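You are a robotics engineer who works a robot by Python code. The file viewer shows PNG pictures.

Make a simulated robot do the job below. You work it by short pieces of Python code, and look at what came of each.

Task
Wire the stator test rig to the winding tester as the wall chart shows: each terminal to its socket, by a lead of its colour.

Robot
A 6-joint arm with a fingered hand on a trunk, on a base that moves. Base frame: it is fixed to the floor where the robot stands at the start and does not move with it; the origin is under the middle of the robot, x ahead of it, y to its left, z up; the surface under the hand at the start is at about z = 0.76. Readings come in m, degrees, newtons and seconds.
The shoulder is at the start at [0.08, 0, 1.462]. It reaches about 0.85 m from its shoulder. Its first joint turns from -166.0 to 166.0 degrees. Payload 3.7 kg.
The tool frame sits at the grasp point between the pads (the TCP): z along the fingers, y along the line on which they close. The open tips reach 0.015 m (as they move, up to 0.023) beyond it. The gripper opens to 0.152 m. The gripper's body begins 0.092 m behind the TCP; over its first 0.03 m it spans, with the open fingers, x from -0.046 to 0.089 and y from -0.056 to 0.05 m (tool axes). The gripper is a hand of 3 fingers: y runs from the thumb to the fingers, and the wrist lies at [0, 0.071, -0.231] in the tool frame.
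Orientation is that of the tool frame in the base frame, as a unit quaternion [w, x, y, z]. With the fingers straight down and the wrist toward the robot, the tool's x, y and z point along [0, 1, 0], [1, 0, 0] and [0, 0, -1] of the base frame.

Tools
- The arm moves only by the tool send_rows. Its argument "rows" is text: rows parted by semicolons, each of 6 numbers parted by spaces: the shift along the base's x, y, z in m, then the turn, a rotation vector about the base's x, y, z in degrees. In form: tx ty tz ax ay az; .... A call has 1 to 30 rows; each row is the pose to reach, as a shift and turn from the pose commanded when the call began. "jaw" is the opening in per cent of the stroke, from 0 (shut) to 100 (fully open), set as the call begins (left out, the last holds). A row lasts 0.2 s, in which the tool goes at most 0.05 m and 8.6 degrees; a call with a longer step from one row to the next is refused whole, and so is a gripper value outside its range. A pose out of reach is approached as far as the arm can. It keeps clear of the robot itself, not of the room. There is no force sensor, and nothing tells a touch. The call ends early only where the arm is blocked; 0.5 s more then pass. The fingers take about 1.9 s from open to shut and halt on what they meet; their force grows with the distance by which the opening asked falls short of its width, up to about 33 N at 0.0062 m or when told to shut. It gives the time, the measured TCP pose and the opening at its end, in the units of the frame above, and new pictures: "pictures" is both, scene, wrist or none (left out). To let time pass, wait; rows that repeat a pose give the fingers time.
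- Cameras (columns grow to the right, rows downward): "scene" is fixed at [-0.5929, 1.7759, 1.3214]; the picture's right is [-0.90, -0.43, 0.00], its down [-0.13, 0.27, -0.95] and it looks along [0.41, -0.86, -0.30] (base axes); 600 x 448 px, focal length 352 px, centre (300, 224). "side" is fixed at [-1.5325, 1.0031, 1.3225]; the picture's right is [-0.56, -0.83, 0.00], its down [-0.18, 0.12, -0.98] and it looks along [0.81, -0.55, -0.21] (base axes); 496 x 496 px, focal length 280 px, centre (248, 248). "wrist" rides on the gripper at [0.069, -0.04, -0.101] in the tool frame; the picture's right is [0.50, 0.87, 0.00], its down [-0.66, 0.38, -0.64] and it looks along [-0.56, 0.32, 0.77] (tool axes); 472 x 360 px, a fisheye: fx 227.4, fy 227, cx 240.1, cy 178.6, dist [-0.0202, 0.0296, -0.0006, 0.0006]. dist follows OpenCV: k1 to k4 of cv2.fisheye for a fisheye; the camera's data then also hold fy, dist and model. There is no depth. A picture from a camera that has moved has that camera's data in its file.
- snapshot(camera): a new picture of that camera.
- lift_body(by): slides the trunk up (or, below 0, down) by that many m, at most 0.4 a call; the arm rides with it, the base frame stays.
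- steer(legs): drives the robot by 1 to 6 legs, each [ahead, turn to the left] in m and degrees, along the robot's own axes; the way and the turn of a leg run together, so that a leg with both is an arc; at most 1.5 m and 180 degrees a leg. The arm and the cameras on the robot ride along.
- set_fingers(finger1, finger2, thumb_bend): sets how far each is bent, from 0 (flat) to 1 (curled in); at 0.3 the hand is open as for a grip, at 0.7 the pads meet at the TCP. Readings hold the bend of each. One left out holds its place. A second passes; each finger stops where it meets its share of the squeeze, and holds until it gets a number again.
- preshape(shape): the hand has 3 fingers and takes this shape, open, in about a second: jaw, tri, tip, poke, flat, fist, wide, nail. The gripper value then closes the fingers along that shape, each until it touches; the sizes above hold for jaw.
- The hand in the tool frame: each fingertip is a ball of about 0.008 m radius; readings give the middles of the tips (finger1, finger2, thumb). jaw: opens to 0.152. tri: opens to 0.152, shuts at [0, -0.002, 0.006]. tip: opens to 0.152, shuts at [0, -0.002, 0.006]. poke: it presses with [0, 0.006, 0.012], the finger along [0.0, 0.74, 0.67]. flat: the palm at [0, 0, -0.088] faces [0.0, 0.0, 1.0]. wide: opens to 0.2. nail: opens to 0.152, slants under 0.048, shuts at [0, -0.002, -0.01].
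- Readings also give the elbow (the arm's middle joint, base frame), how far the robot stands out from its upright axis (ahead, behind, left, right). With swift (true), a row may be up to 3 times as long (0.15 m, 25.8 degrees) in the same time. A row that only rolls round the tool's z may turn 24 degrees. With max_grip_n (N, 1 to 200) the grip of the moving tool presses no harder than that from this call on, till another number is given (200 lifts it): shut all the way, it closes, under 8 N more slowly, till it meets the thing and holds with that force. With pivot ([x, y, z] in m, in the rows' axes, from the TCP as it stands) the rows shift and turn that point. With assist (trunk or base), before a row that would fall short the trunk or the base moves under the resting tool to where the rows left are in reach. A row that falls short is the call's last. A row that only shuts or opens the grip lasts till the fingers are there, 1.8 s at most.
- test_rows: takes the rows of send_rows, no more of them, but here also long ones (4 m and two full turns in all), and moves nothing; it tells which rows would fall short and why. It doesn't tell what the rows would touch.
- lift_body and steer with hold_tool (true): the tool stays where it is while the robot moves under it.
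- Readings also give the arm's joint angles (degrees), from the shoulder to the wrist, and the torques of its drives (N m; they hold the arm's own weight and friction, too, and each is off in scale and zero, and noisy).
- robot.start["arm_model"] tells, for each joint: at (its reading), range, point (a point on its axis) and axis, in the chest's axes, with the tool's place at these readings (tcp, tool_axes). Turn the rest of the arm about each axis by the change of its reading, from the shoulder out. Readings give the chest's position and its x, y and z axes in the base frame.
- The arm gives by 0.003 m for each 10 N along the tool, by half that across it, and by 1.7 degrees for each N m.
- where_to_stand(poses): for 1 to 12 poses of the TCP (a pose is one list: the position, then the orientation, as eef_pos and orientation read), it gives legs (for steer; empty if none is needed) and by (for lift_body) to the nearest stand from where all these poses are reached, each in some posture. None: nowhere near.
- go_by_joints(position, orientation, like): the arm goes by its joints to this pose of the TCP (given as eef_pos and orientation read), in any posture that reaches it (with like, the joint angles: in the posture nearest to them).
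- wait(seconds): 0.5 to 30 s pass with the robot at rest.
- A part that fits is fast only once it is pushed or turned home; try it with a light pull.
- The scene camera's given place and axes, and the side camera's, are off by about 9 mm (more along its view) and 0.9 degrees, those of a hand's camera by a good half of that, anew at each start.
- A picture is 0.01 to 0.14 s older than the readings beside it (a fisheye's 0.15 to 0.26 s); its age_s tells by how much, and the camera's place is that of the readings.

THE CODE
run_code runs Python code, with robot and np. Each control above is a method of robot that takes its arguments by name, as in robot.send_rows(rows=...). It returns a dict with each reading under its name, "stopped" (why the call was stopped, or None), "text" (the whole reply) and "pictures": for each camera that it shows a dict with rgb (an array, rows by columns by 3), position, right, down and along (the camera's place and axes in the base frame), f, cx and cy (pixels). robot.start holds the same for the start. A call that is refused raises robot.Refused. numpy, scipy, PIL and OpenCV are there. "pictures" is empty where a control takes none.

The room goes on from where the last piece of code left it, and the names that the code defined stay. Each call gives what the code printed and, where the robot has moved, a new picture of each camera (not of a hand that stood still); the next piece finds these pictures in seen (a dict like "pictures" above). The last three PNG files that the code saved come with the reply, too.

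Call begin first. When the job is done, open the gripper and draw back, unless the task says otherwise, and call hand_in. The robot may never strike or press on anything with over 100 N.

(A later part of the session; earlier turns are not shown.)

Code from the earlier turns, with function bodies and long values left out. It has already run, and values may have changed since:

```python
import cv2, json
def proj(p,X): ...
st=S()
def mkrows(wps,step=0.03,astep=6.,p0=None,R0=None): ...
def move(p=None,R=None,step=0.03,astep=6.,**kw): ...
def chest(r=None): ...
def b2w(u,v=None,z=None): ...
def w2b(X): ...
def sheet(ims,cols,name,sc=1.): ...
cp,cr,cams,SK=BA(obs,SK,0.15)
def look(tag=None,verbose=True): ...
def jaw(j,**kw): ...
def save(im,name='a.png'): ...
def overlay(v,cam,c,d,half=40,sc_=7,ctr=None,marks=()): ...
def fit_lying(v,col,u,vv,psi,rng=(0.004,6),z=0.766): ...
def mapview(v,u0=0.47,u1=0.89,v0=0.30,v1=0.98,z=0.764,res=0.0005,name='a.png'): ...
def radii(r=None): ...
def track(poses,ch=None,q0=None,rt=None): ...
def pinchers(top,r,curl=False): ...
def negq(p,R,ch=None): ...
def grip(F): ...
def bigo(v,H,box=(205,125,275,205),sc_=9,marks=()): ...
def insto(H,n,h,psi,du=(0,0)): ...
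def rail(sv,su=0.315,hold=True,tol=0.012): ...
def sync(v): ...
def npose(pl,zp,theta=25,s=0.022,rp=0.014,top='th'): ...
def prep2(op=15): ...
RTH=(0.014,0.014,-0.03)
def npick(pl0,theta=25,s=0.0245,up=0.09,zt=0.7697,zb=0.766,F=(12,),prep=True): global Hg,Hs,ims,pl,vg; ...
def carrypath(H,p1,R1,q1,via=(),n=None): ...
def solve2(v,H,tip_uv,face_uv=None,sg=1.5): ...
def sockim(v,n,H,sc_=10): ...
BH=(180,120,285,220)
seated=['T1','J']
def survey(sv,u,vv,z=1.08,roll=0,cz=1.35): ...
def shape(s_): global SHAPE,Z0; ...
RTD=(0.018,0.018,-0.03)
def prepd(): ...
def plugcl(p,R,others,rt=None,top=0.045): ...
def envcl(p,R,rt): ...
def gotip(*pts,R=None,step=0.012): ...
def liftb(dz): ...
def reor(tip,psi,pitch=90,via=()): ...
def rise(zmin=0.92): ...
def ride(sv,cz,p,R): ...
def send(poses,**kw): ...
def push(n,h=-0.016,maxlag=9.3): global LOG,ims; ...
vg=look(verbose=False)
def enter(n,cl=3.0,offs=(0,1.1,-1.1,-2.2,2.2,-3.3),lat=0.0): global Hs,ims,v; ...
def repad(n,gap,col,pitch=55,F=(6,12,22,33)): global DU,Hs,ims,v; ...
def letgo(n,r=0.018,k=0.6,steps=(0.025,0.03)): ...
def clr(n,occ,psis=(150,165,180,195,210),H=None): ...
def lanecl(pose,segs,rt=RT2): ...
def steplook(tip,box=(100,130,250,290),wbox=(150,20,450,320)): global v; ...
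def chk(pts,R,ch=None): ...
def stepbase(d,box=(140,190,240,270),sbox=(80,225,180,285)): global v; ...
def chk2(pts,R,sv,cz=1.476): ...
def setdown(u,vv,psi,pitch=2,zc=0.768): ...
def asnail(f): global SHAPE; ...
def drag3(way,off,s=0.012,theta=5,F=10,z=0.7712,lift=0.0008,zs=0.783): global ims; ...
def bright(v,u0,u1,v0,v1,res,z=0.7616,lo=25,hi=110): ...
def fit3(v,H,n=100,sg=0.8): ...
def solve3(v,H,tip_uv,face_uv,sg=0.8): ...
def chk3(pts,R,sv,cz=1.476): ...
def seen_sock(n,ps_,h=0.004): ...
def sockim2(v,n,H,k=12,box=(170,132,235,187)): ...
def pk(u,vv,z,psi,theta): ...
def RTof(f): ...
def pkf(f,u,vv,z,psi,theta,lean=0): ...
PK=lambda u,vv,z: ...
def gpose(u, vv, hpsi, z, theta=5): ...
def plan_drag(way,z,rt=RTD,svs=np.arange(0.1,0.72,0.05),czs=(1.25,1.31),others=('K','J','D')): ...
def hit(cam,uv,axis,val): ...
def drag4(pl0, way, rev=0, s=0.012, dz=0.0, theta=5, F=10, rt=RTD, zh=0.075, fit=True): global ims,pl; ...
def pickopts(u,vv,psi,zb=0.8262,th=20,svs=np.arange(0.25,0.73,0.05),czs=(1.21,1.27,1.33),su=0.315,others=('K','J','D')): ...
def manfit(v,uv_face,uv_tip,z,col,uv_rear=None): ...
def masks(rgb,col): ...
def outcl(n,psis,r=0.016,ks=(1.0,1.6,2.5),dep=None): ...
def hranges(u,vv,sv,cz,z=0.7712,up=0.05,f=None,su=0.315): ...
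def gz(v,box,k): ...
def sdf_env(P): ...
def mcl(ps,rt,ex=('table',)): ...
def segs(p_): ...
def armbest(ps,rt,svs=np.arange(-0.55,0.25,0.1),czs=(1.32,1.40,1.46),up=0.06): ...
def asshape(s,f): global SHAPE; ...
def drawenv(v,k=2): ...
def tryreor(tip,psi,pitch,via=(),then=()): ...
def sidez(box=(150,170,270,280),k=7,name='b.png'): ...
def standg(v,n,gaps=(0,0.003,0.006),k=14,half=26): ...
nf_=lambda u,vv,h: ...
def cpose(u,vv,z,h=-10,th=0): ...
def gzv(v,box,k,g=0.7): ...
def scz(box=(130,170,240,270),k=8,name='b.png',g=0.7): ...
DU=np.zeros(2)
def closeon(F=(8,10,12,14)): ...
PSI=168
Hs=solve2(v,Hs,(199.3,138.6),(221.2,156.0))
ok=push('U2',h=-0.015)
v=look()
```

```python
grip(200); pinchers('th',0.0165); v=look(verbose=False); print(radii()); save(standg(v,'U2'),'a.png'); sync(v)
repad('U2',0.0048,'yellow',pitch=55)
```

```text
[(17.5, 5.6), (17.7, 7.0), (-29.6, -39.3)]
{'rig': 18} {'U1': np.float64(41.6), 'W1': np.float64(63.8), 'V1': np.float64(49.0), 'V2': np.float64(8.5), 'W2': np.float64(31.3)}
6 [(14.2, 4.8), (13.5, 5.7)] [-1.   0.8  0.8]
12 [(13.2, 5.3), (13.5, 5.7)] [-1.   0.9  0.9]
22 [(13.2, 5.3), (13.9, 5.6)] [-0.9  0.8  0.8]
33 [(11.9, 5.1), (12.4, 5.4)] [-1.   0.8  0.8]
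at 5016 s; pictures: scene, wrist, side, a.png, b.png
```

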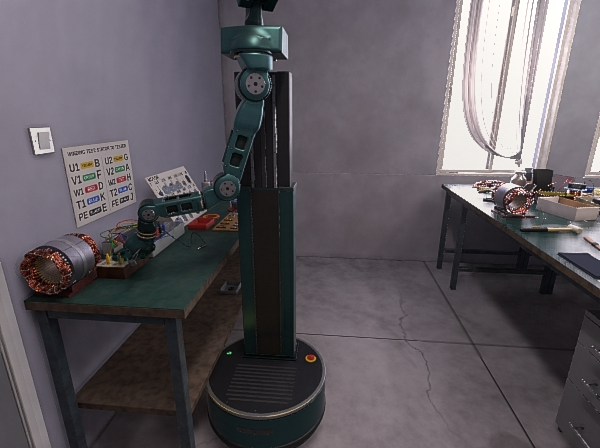

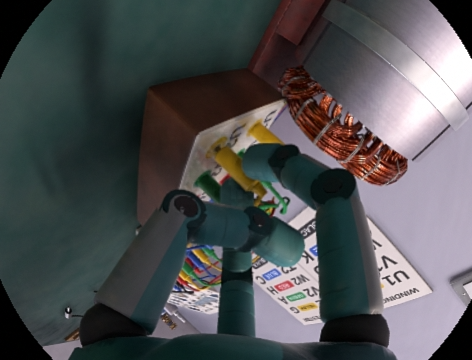

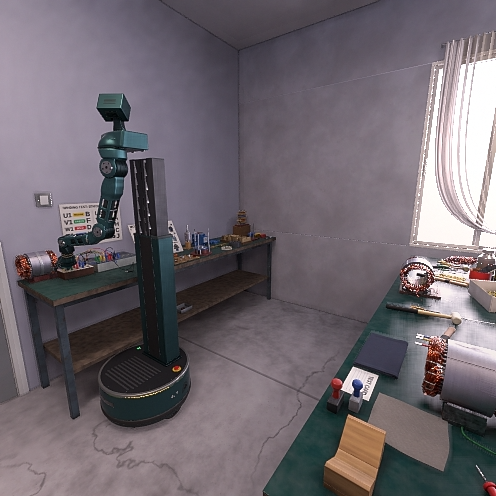

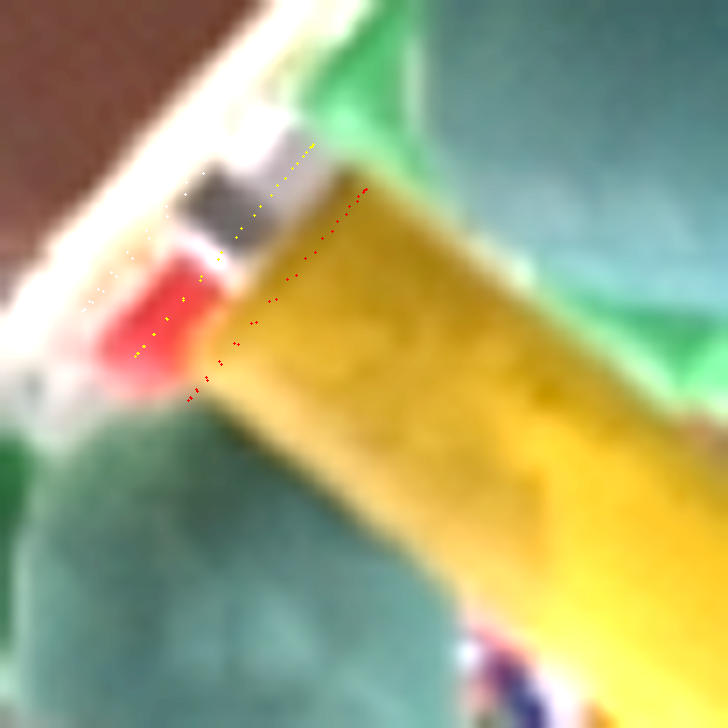

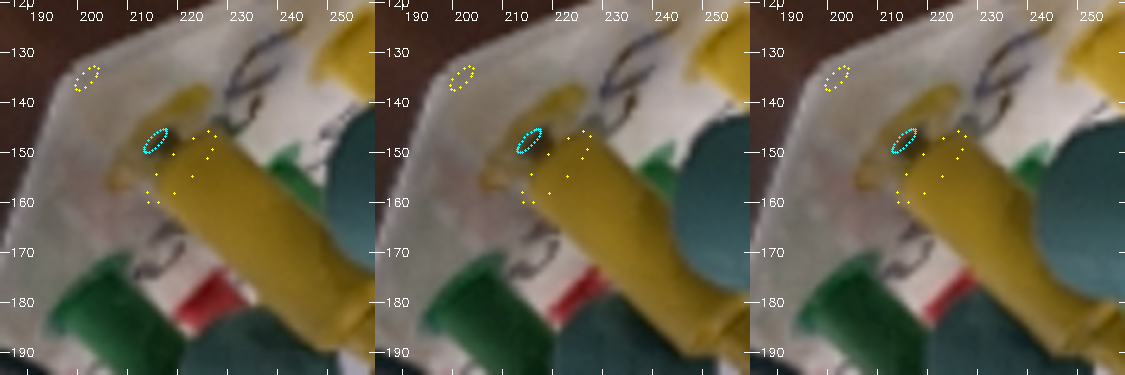

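```python
ok=push('U2',h=-0.0165); v=look(); save(standg(v,'U2'),'b.png')
```

```text
-0.0165 lag [0.4 0.  3.3] depth -13.2 nf 0 tq 5.9 [(12.5, 4.1), (12.7, 4.8)]
-0.0185 lag [0.7 0.  4.8] depth -13.7 nf 0 tq 5.1 [(12.5, 4.1), (13.3, 4.8)]
-0.0205 lag [1.2 0.3 5.7] depth -14.8 nf 0 tq 3.5 [(11.7, 3.4), (13.3, 4.8)]
-0.0225 lag [1.6 0.8 5.1] depth -17.4 nf 0 tq 4.4 [(11.7, 3.4), (13.3, 4.8)]
-0.0240 lag [0.3 0.3 6. ] depth -18.0 nf 0 tq 3.1 [(11.7, 3.4), (13.3, 4.8)]
click, bottomed
loc n=0  true-cmd mm [0.3 0.3 6. ] deg [ 0.11 -0.73  0.02] true-read [0. 0. 0.]
at 5022 s; pictures: scene, wrist, side, a.png, b.png
```

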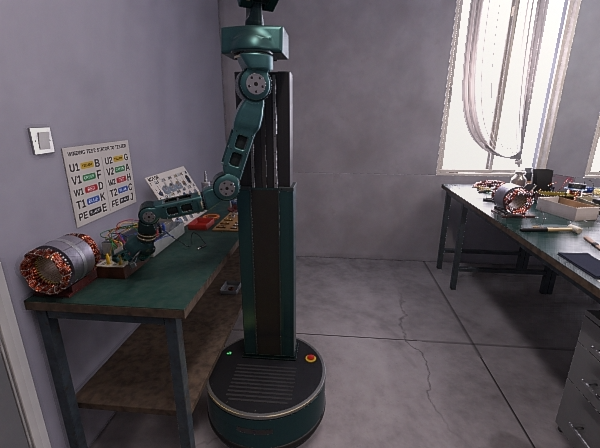

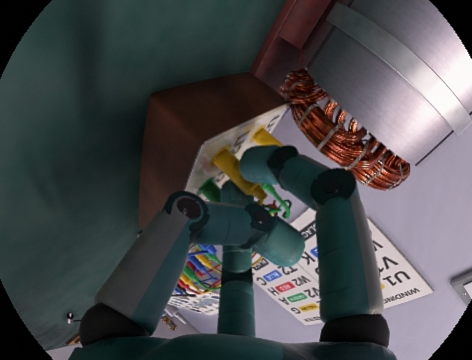

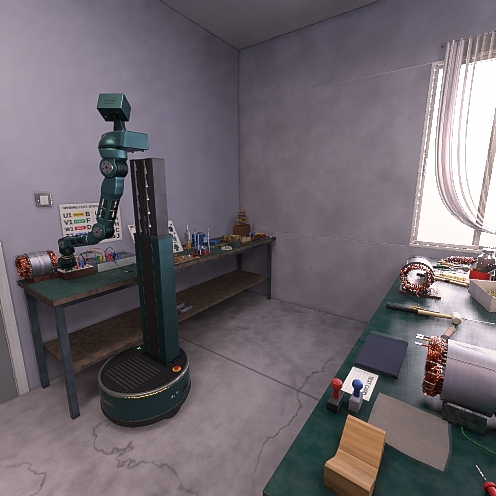

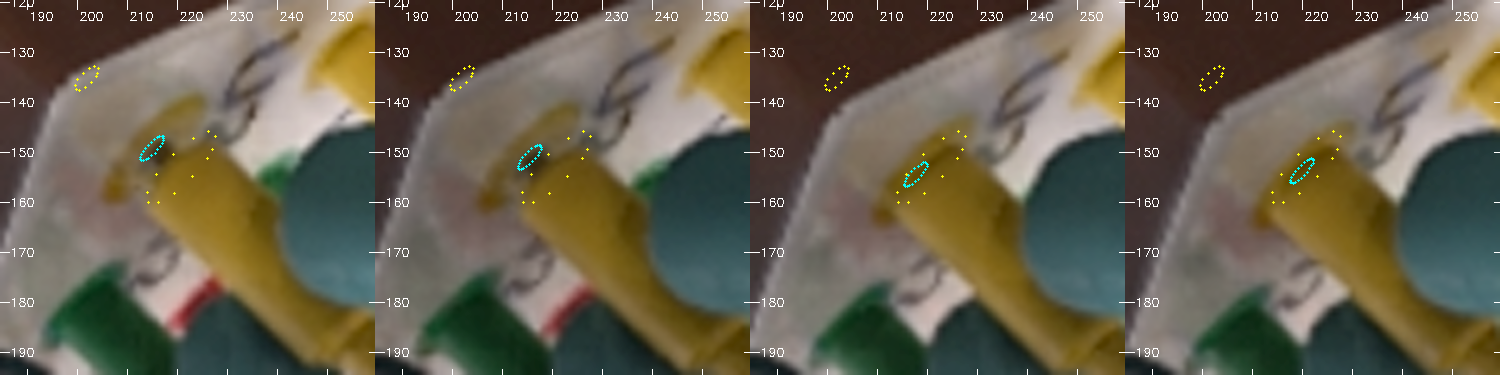

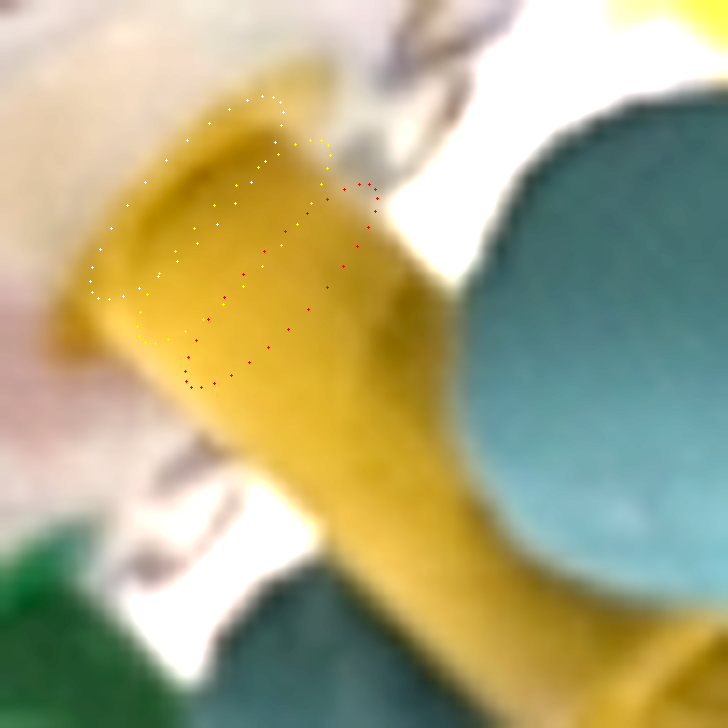

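```python
h=-0.0255; move(*insto(Hs,'U2',h,PSI,DU),step=0.002); v=look(verbose=False); e=w2b(v['p']-v['cp'])*1000; LOG.append((h,e[2],h*1000+e[2])); print(e.round(1),LOG[-1])
letgo('U2',r=0.018,k=0.5,steps=(0.025,0.03)); v=look(); save(standg(v,'U2'),'a.png'); print(w2b(st.p))
```

```text
[0.6 0.3 7.2] (-0.0255, np.float64(7.2030879249079796), np.float64(-18.29691207509202))
loc n=0  true-cmd mm [-0.6 -1.  -0.3] deg [-0.03 -0.16 -0.13] true-read [0. 0. 0.]
[0.73506872 0.78888034 0.85047845]
at 5031 s; pictures: scene, wrist, side, b.png, a.png
```

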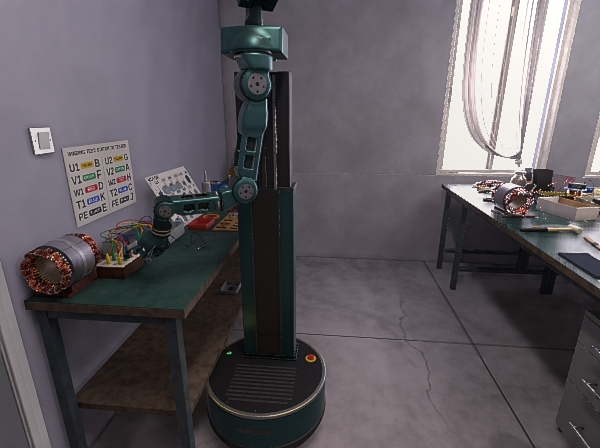

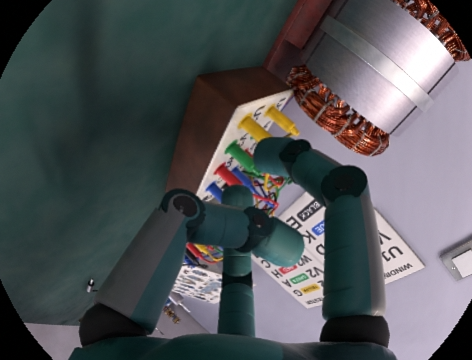

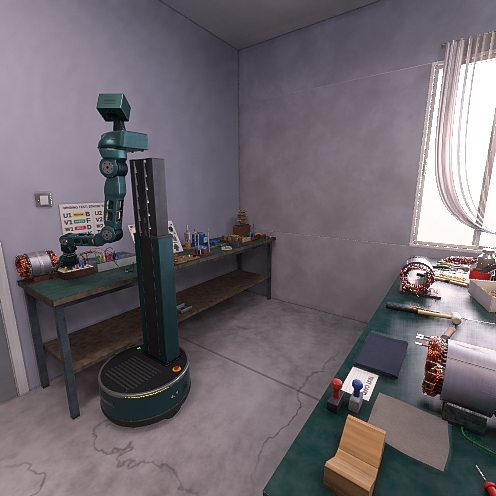

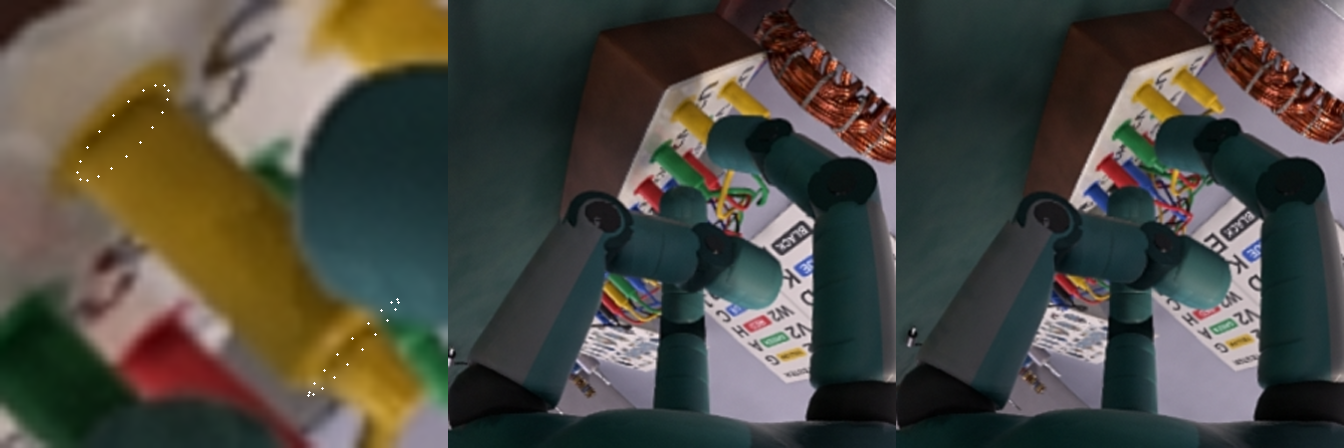

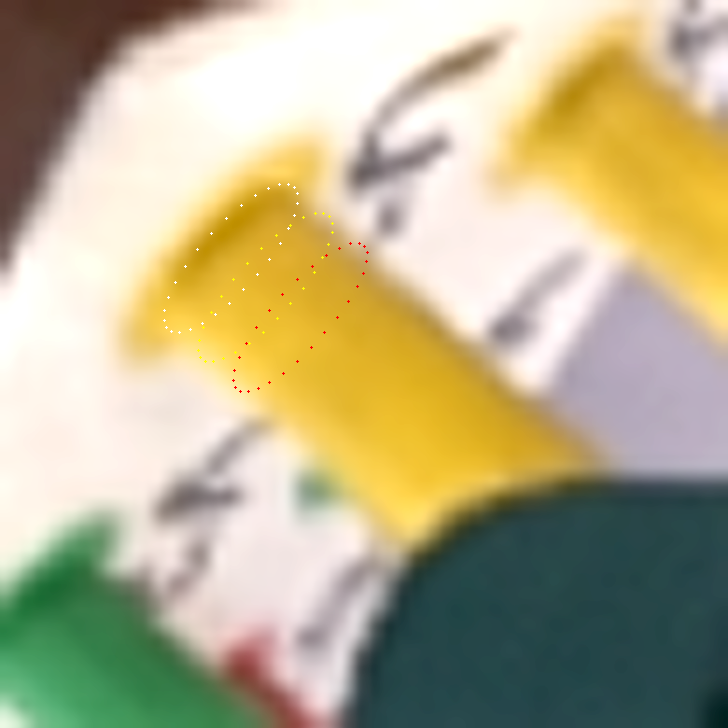

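```python
move(st.p+b2w([-0.025,0,0.03]),step=0.008); rise(0.98); shape('jaw'); jaw(100); vo=survey(0.30,0.68,0.45,1.05,0,1.35)
mapview(vo,0.55,0.88,0.26,0.70,res=0.0005,name='a.png')
pl=fit_lying(vo,'black',0.627,0.467,68,rng=(0.015,20)); print(pl['b'],pl['psi'],pl['score']); save(overlay(vo,vo['cam'],pl['c'],pl['d'],40,6),'b.png')
```

```text
base {'u': 0.316, 'v': 0.223, 'hd': 90.1, 'su': 0.318, 'sv': 0.296, 'z': 1.348}
loc n=3 med px 0.06 true-cmd mm [-0.1  4.9 -0. ] deg [-0.33 -0.41 -0.12] true-read [-0.7  1.  -0.1]
[0.61995031 0.47160676 0.766     ] 67.53352179639035 26.944660186767578
at 5049 s; pictures: scene, wrist, side, a.png, b.png
```

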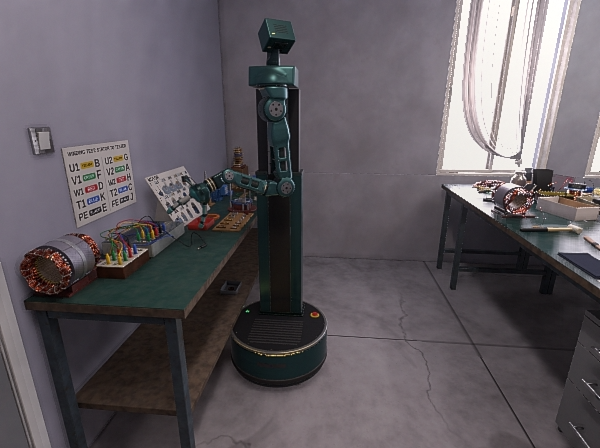

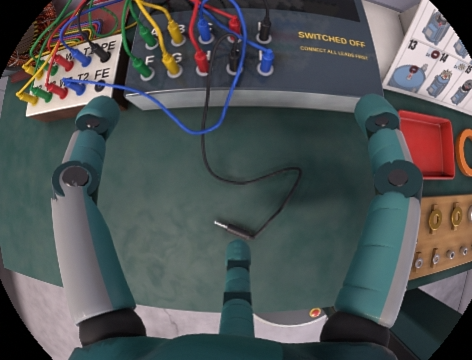

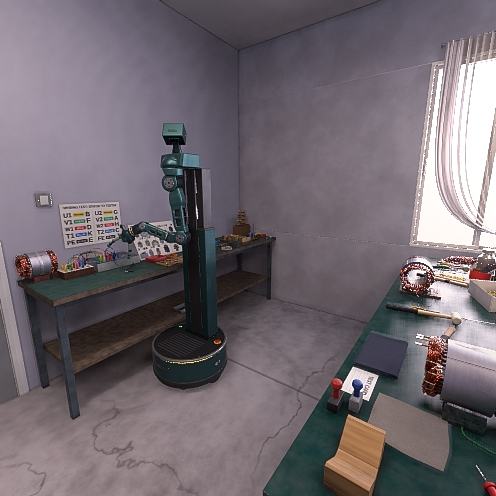

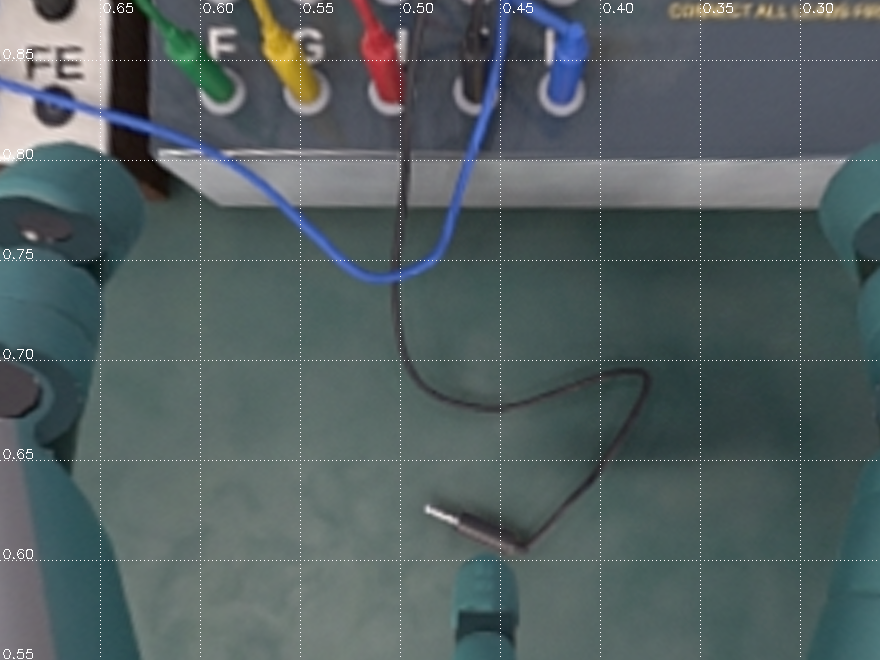

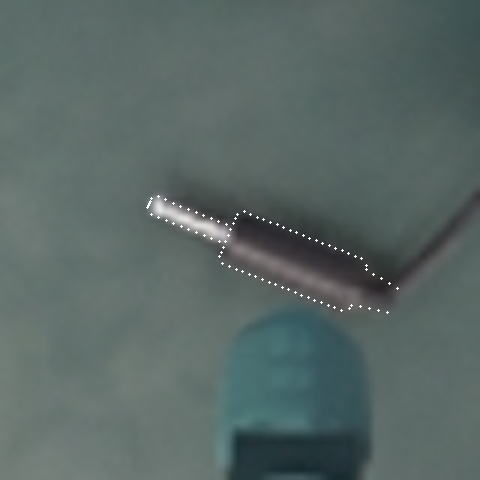

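```python
cs=[((0.605,0.437,0.766),(0.64,0.408,0.79),0.0016),((0.64,0.408,0.79),(0.685,0.39,0.82),0.0016),((0.685,0.39,0.82),(0.677,0.455,0.775),0.0016),((0.677,0.455,0.775),(0.70,0.495,0.775),0.0016),((0.70,0.495,0.775),(0.74,0.49,0.815),0.0016)]
for rev in (0,15,30):
    G=lambda zz:gpose(*w2b(pl['c']-pl['d']*0.012)[:2],pl['psi']+rev,zz,5)
    print(rev,np.min([lanecl(G(z),cs,RTD) for z in (0.7712,0.78,0.79,0.81)],0))
way=[(0.615,0.46,75),(0.615,0.55,95),(0.62,0.65,105),(0.625,0.72,110)]
plan_drag(way,0.7712,svs=np.arange(0.25,0.5,0.05),czs=(1.31,1.35),others=('H','G'))
```

```text
0 [10.3 10.8 21.7 30.3 67. ]
15 [14.3 18.8 16.3 23.5 63.3]
30 [ 9.6 30.3 16.4 18.9 55.8]
[({'table': 3}, np.float64(87.8)), ({'table': 3}, np.float64(112.9)), ({'table': 3}, np.float64(155.8)), ({'table': 3}, np.float64(200.5))]
1.31 0.25 26 [ 65.   2.   0. 103.  34. -75. 130.] [ 41.  47.   0.  28.  46. -59. 100.] {'arm': (0.157, 'nuts'), 'fing': (0.002, 'table'), 'body': (0.087, 'tester')}
1.31 0.3 22 [ 74.  -1.   0. 106.  38. -80. 123.] [ 45.  34.   0.  54.  43. -71. 107.] {'arm': (0.168, 'nuts'), 'fing': (0.002, 'table'), 'body': (0.087, 'tester')}
1.31 0.35 17 [ 84.  -3.   0. 108.  41. -87. 115.] [ 49.  26.   0.  67.  43. -78. 107.] {'arm': (0.171, 'tester'), 'fing': (0.002, 'table'), 'body': (0.087, 'tester')}
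1.31 0.4 11 [ 94.  -3.   0. 108.  44. -93. 108.] [ 55.  20.   0.  77.  43. -85. 106.] {'arm': (0.171, 'tester'), 'fing': (0.002, 'table'), 'body': (0.087, 'tester')}
1.31 0.45 4 [ 104.   -2.    0.  107.   46. -100.  101.] [ 61.  16.   0.  85.  44. -91. 104.] {'arm': (0.171, 'tester'), 'fing': (0.002, 'table'), 'body': (0.087, 'tester')}
1.35 0.3 29 [ 74.  -2.   0.  98.  39. -74. 117.] [ 45.  38.   0.  38.  46. -62.  97.] {'arm': (0.171, 'tester'), 'fing': (0.002, 'table'), 'body': (0.087, 'tester')}
1.35 0.35 23 [ 84.  -3.   0. 100.  42. -80. 110.] [ 49.  28.   0.  56.  44. -71. 101.] {'arm': (0.171, 'tester'), 'fing': (0.002, 'table'), 'body': (0.087, 'tester')}
1.35 0.4 17 [ 94.  -3.   0. 100.  44. -87. 102.] [ 55.  21.   0.  67.  44. -78. 100.] {'arm': (0.171, 'tester'), 'fing': (0.002, 'table'), 'body': (0.087, 'tester')}
1.35 0.45 10 [104.  -2.   0.  98.  45. -94.  95.] [ 61.  16.   0.  75.  45. -84.  98.] {'arm': (0.171, 'tester'), 'fing': (0.002, 'table'), 'body': (0.087, 'tester')}
at 5049 s; pictures: none, as the robot has not moved
```

```python
prepd(); g0=w2b(pl['c']-pl['d']*0.012)
ride(0.36,1.35,*gpose(g0[0],g0[1],pl['psi']+5,0.8462))
drag4(pl,[(0.615,0.50,82),(0.615,0.57,95),(0.62,0.66,103),(0.625,0.725,105)],rev=5)
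shape('jaw'); jaw(100); v=look(); sync(v); mapview(v,0.55,0.82,0.45,0.80,res=0.0005,name='a.png')
```

```text
base {'u': 0.314, 'v': 0.287, 'hd': 90.2, 'su': 0.318, 'sv': 0.36, 'z': 1.349}
{'margin': np.float64(24.5), 'jump': np.float64(4.3), 'q': array([ 50.,  25.,   0.,  62.,  43., -70., 106.]), 'cl': {'arm': (0.174, 'tester'), 'fing': (0.003, 'table'), 'body': (0.087, 'tester')}}
plug [0.6206 0.4712 0.766 ] 68.8 10 0
[(12.7, 10.0), (14.2, 8.9)]
[(9.2, 6.7), (17.5, 8.9)]
loc n=0  true-cmd mm [ 2.1 -1.9  0.1] deg [-0.29  0.35 -0.29] true-read [0. 0. 0.]
at 5082 s; pictures: scene, wrist, side, b.png, a.png
```

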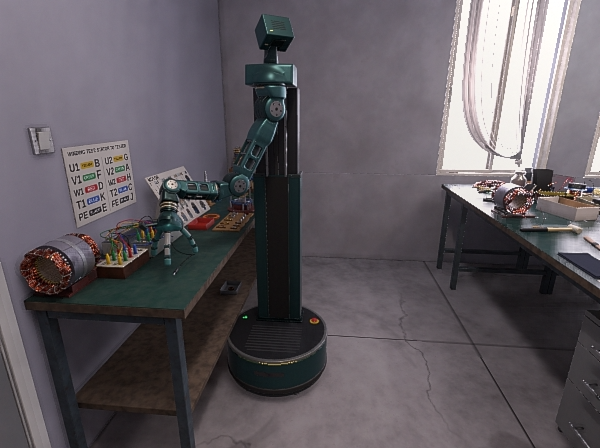

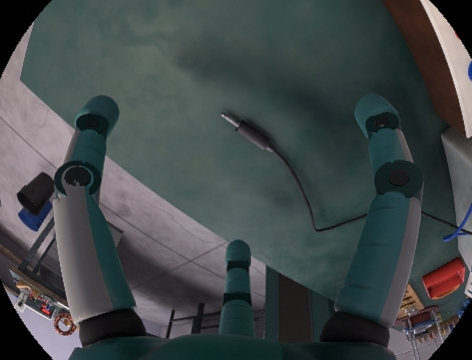

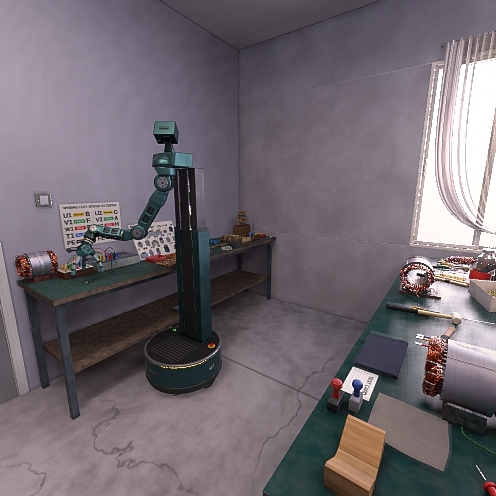

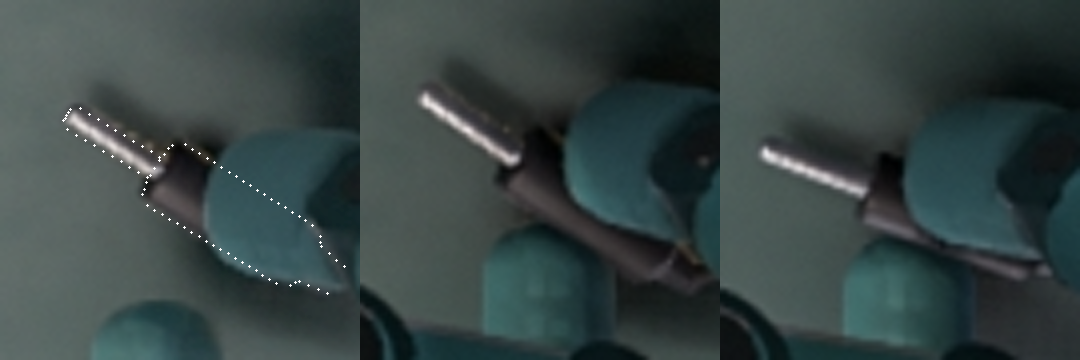

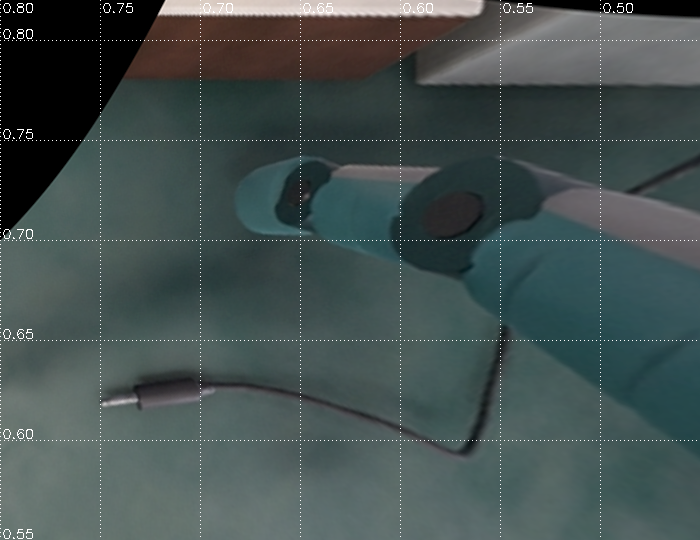

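```python
pl=fit_lying(v,'black',0.621,0.731,98,rng=(0.005,8)); print(pl['b'],pl['psi'],pl['score']); print(hranges(pl['b'][0],pl['b'][1],0.45,1.35,f=nf_,up=0.1))
prep2(); ride(0.45,1.35,*npose(pl,0.89,21,0.021)); v=look(); sync(v); pl=fit_lying(v,'black',pl['b'][0],pl['b'][1],pl['psi'],rng=(0.004,6)); print(pl['b'],pl['psi'],pl['score'])
npick(pl,theta=21,s=0.022,up=0.10,zt=0.7692); print(Hs['x'].round(1))
```

```text
[0.62194194 0.73207693 0.766     ] 98.84622838561472 33.19011688232422
[(-45, 35), (50, 130)]
base {'u': 0.319, 'v': 0.371, 'hd': 90.0, 'su': 0.317, 'sv': 0.448, 'z': 1.349}
loc n=0  true-cmd mm [-1.1  1.  -0.6] deg [-0.17 -0.07  0.24] true-read [0. 0. 0.]
[0.62149867 0.73320421 0.766     ] 99.28297838210796 18.133907318115234
{'margin': np.float64(26.9), 'jump': np.float64(3.9), 'q': array([ 69.,  11.,   0.,  73.,  62., -77.,  90.]), 'cl': {'arm': (0.134, 'tester'), 'fing': (0.002, 'table'), 'body': (0.071, 'table')}}
plug [0.6212 0.733  0.766 ] 97.2 14 nf 0
offset [ 0.8  0.9 -0.6] plug [0.622  0.7337 0.766 ] 98.0 19
lag 0.8 torque 0.1
 close 8 [(13.7, -8.3), (14.3, -8.5)]
 close 10 [(14.4, -7.0), (14.1, -6.1)]
on table [-3.4  2.9 22.9 69.2 -1.5] 21
[(12.1, -0.7), (11.7, -0.9), (-29.5, -38.9)]
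held [-12.8   0.   27.2  64.4  -0.4] 12 [(12.1, -0.7), (11.7, -0.9)]
[-12.8   0.   27.2  64.4  -0.4]
at 5120 s; pictures: scene, wrist, side, b.png, a.png
```

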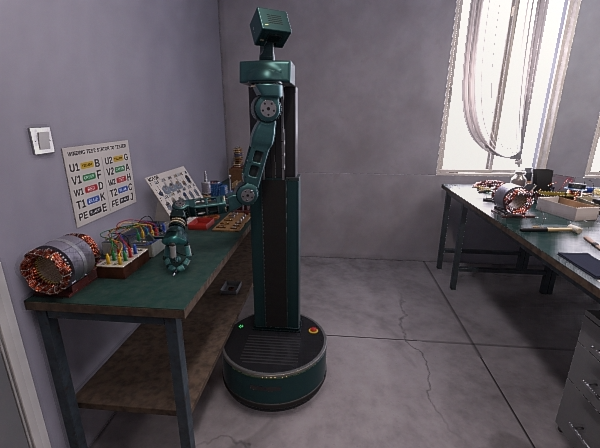

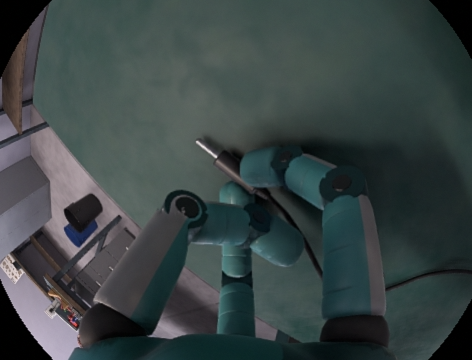

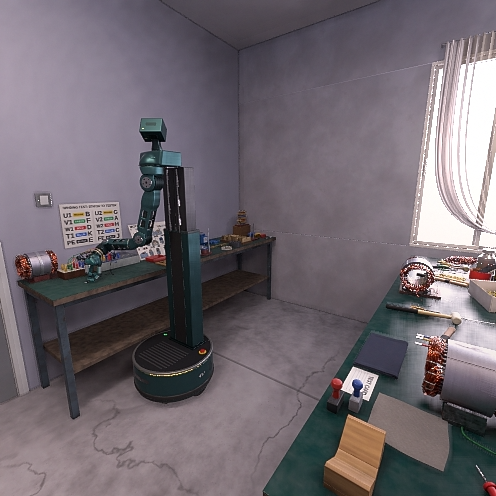

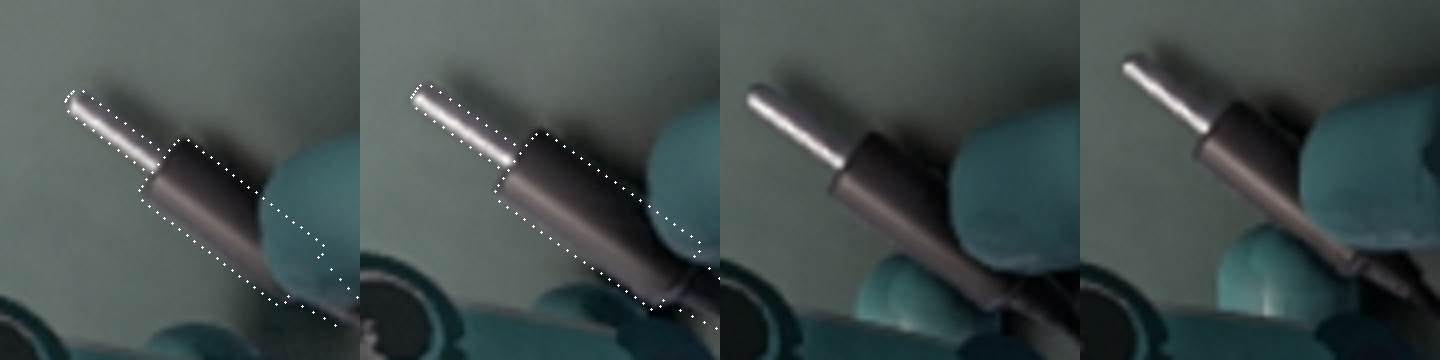

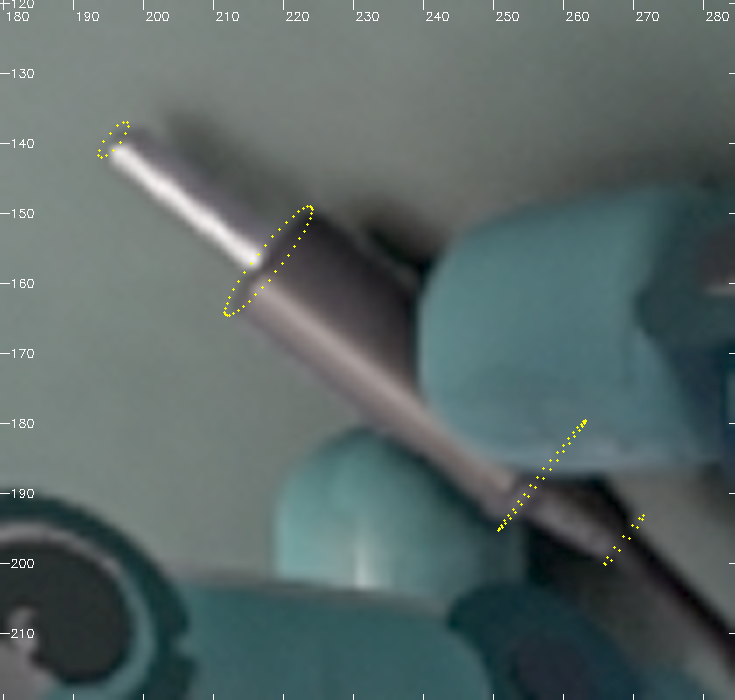

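```python
Hs=solve2(vg,Hs,(196.4,140.0),(218.2,157.0))
gotip((0.63,0.735,0.82),(0.66,0.71,0.87)); liftb(1.41-chest()[0][2])
print(tryreor((0.74,0.645,0.92),190,90)); reor((0.74,0.645,0.92),190); rail(0.54); v=look(); scz((90,170,250,310),5.5); save(bigo(v,Hs,BH,7),'a.png')
clr('FE',seated,(180,190,200,210,220)); print([seen_sock('FE',p_) for p_ in (180,190,200,210)])
```

```text
held [-12.9  -0.   27.2  63.5  -0.8]
[0.66 0.71 0.87] [ 78.  14.   0.  93.  61. -95. 107.] [(12.1, -0.7), (11.7, -0.9)]
chest 1.407 [0.659 0.709 0.93 ] [(12.1, -0.7), (11.7, -0.9)]
{'margin': np.float64(16.6), 'jump': np.float64(4.3), 'q': array([ 57.,  -0.,   0., 110.,  -8., -87.,  20.]), 'cl': {'arm': (0.247, 'mchart'), 'fing': (0.146, 'tester'), 'body': (0.184, 'table')}}
[0.74  0.645 0.92 ] [ 57.  -0.   0. 110.  -8. -87.  20.] [(12.1, -0.7), (11.7, -0.9)]
base {'u': 0.313, 'v': 0.463, 'hd': 90.1, 'su': 0.318, 'sv': 0.541, 'z': 1.408}
loc n=5 med px 0.05 true-cmd mm [-1.  -0.2  0.5] deg [-0.19  0.05 -0.16] true-read [-0.9 -0.6  0.7]
FE 180 {'T2': np.float64(4.6)} {'rig': 14, 'tester': 21}
FE 190 {'T2': np.float64(10.2)} {'rig': 13, 'tester': 20}
FE 200 {'F': np.float64(4.0)} {'rig': 11, 'tester': 19}
FE 210 {'F': np.float64(-1.4)} {'rig': 7, 'tester': 15}
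FE 220 {'F': np.float64(-2.9)} {'rig': 4, 'tester': 6}
[{'T2': 28.9, 'W2': 58.0}, {'T2': 31.6, 'W2': 63.3}, {'T2': 33.3, 'W2': 66.7}, {'T2': 34.0, 'W2': 68.1}]
at 5133 s; pictures: scene, wrist, side, b.png, a.png
```

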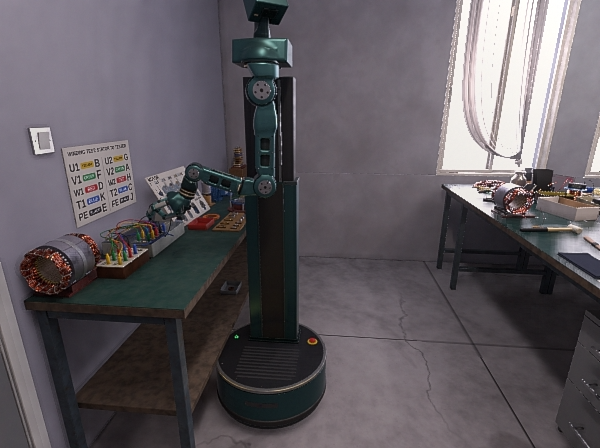

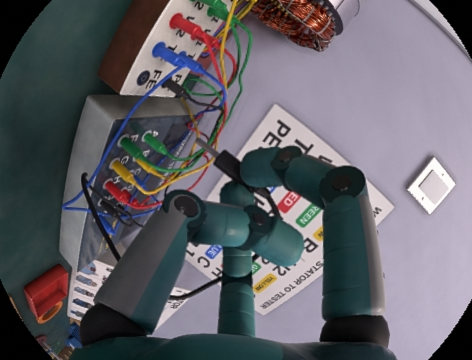

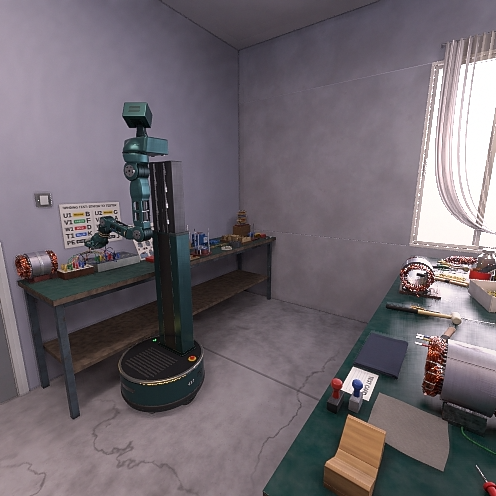

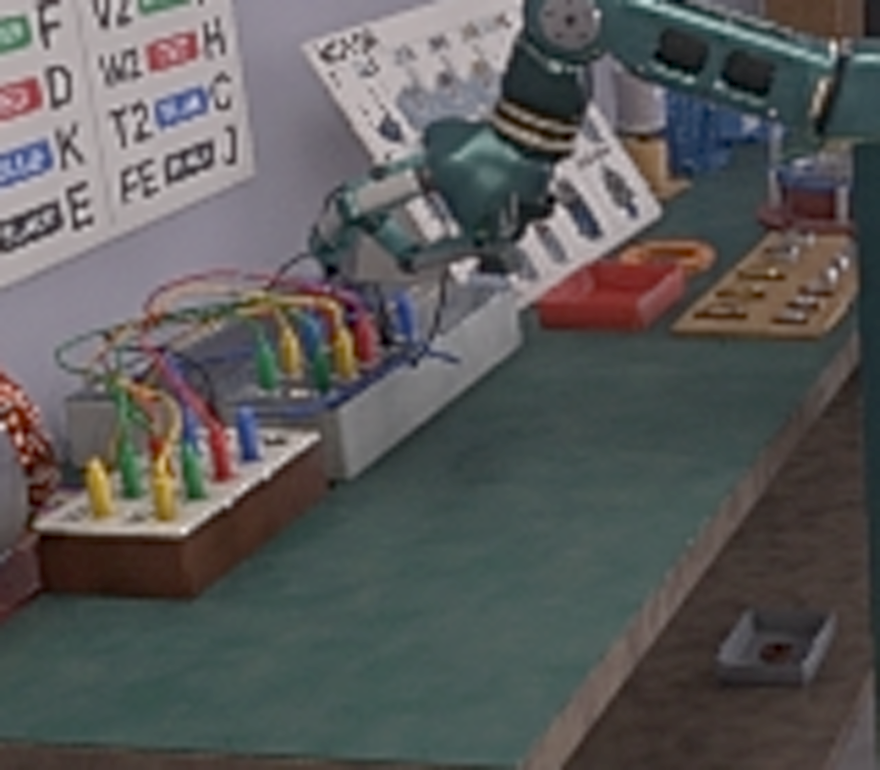

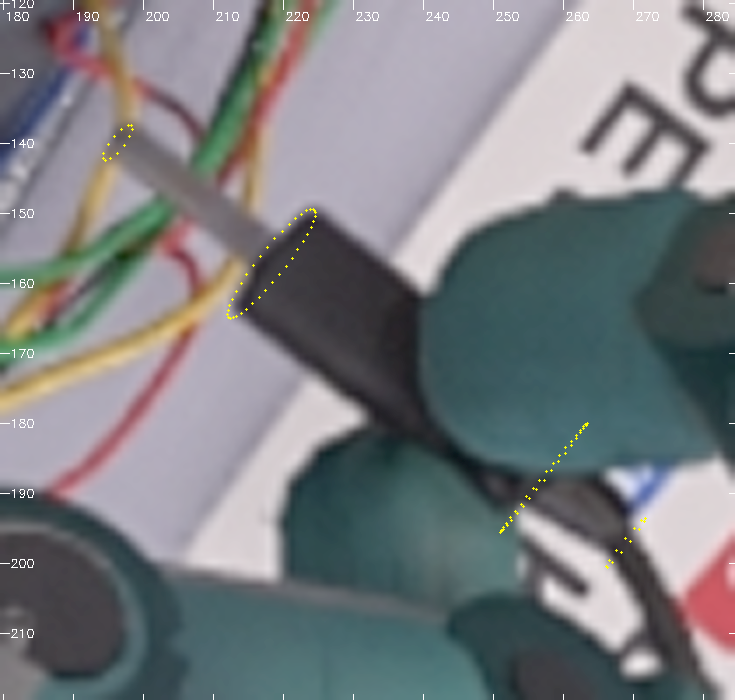

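```python
Hs=solve2(v,Hs,(196.7,140.2),(218.8,157.0)); PSI=190
box=(110,30,230,150); im=gzv(v,box,7).copy()
for k in range(0,60,10):
    uv=proj(v['cam'],SK['FE']+[0,0,k/1000]); cv2.circle(im,tuple(int(t) for t in (uv-box[:2]+0.5)*7),3,(255,255,0),-1)
save(im,'a.png')
for a in ((-0.035,0),(-0.02,0),(0,0),(0.006,0)):
    pp=insto(Hs,'FE',0.005,PSI,a); print(a,envcl(*pp,RTH),{k:x for k,x in plugcl(*pp,('T2','PE','T1','F','W2')).items() if x<20})
```

```text
held [-13.    0.   26.9  63.6  -0.9]
(-0.035, 0) {} {}
(-0.02, 0) {} {}
(0, 0) {'rig': 28} {'T2': np.float64(14.9)}
(0.006, 0) {'rig': 24} {'T2': np.float64(11.3)}
at 5133 s; pictures: a.png
```

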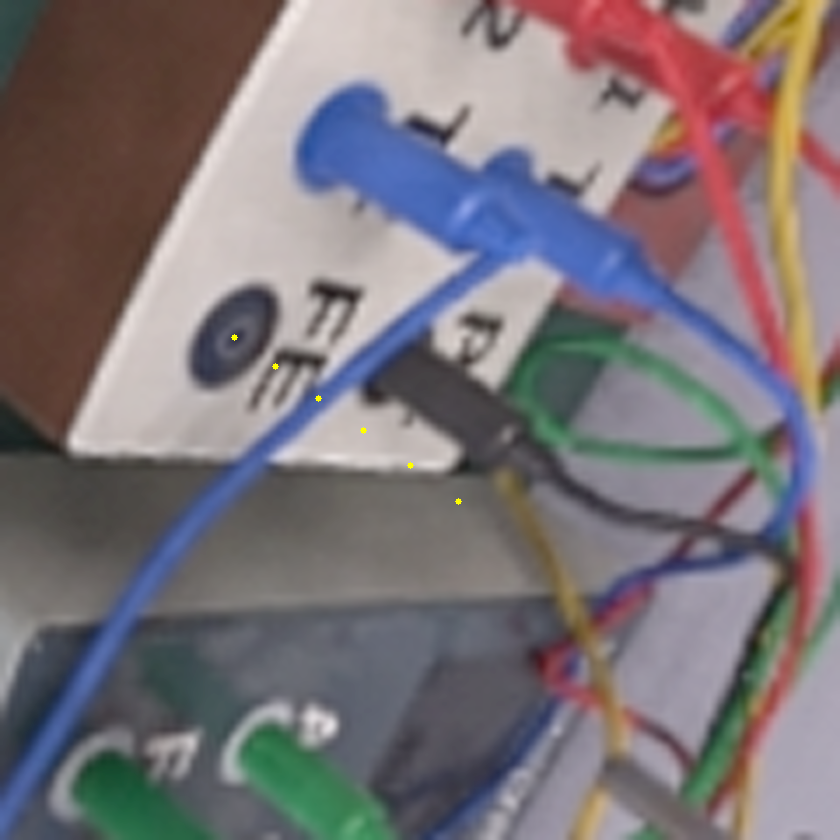

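```python
DU=np.zeros(2); a0=np.array([-0.019,0]); p,R=insto(Hs,'FE',0.05,PSI,a0); q=negq(p,R)
ps=carrypath(Hs,p,R,q)+mkrows([insto(Hs,'FE',0.022,PSI,a0)],0.01,p0=p,R0=R); tr=track(ps+[insto(Hs,'FE',-0.006,PSI)],rt=RTH); print(tr); assert tr and tr['margin']>2 and tr['jump']<20 and min(x[0] for x in tr['cl'].values())>0.002
send(ps); v=look()
if v['nf']>=4: sync(v)
move(*insto(Hs,'FE',0.006,PSI,a0),step=0.004); v=look()
if v['nf']>=4: sync(v)
save(sockim(v,'FE',Hs,10),'a.png'); save(gzv(v,(120,60,340,260),4),'b.png'); print(radii())
```

```text
{'margin': np.float64(30.2), 'jump': np.float64(11.1), 'q': array([ 80.,   4.,   0.,  80.,   2., -60.,  -2.]), 'cl': {'arm': (0.186, 'tester'), 'fing': (0.02, 'rig'), 'body': (0.068, 'table')}}
loc n=5 med px 0.05 true-cmd mm [-0.7 -1.2 -0.1] deg [-0.37 -0.08 -0.29] true-read [0.1 0.1 0.3]
loc n=3 med px 0.05 true-cmd mm [-0.5 -0.1  0.3] deg [ 0.11 -0.17  0.15] true-read [ 0.7 -0.1  0.2]
[(12.1, -0.7), (11.7, -0.9), (-29.6, -40.3)]
at 5138 s; pictures: scene, wrist, side, a.png, b.png
```

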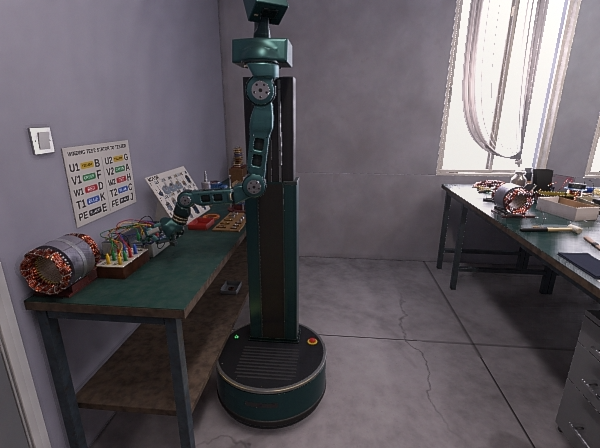

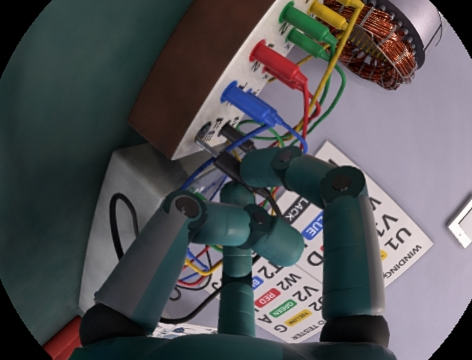

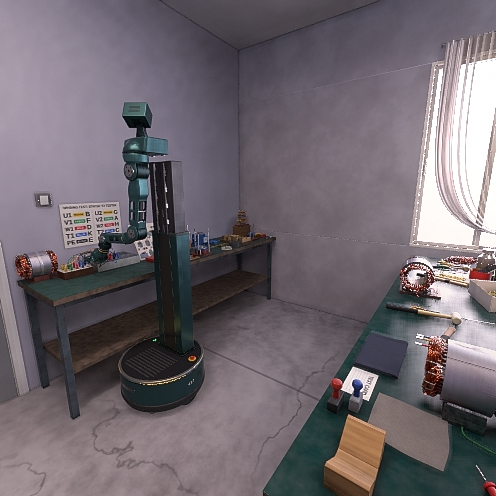

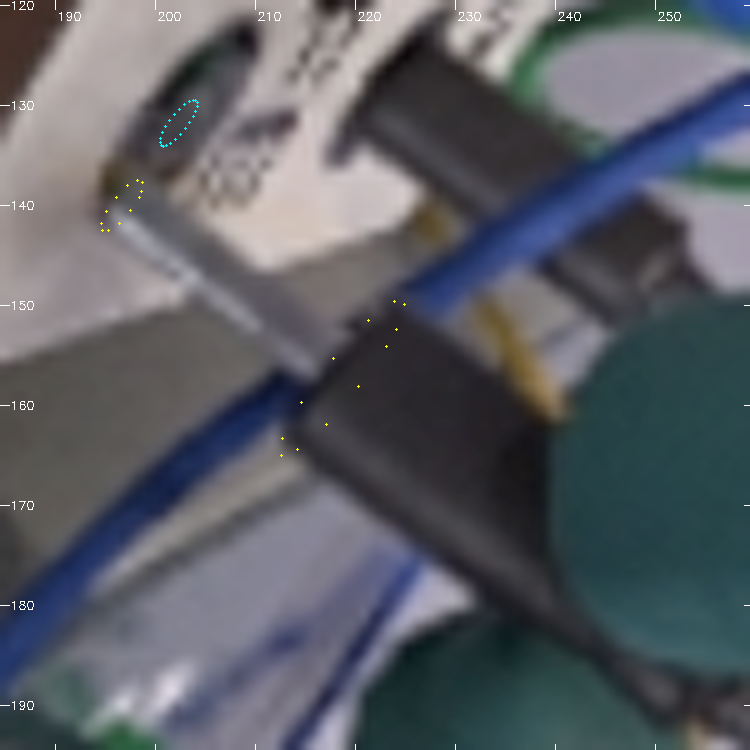

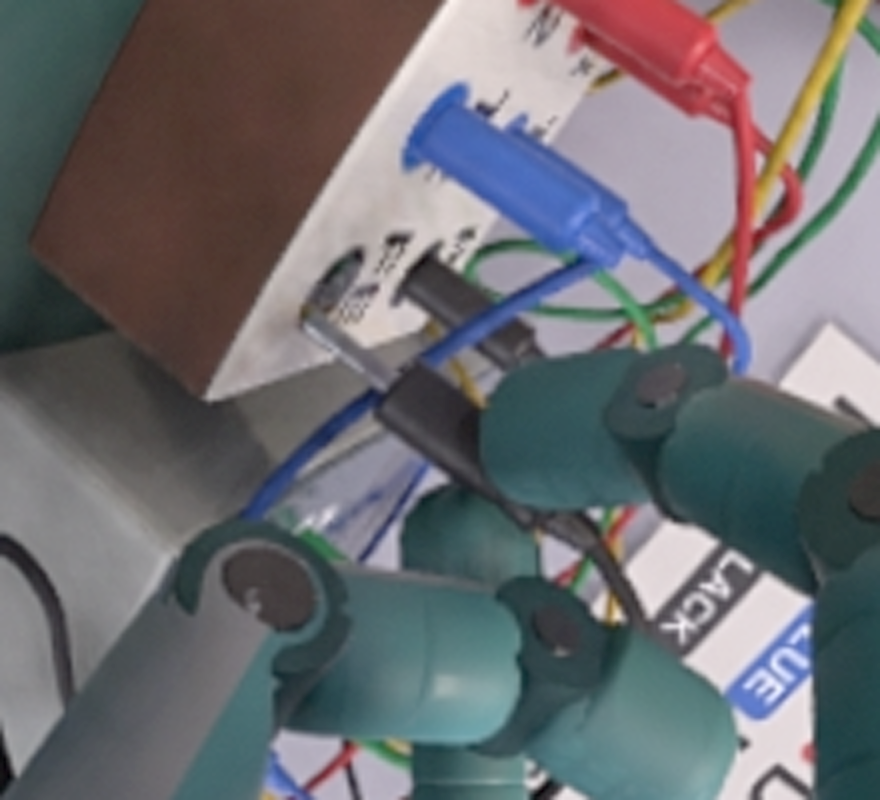

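```python
ims=[]
for a,h in ((-0.019,0.0012),(-0.009,0.0012),(0.0,0.0012)):
    move(*insto(Hs,'FE',h,PSI,(a,0)),step=0.003); v=look(); ims.append(sockim(v,'FE',Hs,6.5))
sheet(ims,3,'a.png'); save(gzv(v,(120,60,340,260),4),'b.png'); print(radii())
```

```text
loc n=1  true-cmd mm [-0.1  1.2  0.3] deg [ 0.16 -0.16  0.14] true-read [0. 0. 0.]
loc n=2 med px 0.05 true-cmd mm [-0.5 -0.1 -0.1] deg [ 0.12 -0.16  0.14] true-read [-0.5 -0.7  0.1]
loc n=2 med px 0.03 true-cmd mm [-0.8  0.7 -0.1] deg [ 0.1  -0.16  0.15] true-read [-0.7 -1.  -0.7]
[(12.1, -0.7), (11.7, -0.9), (-29.6, -40.3)]
at 5142 s; pictures: scene, wrist, side, a.png, b.png
```

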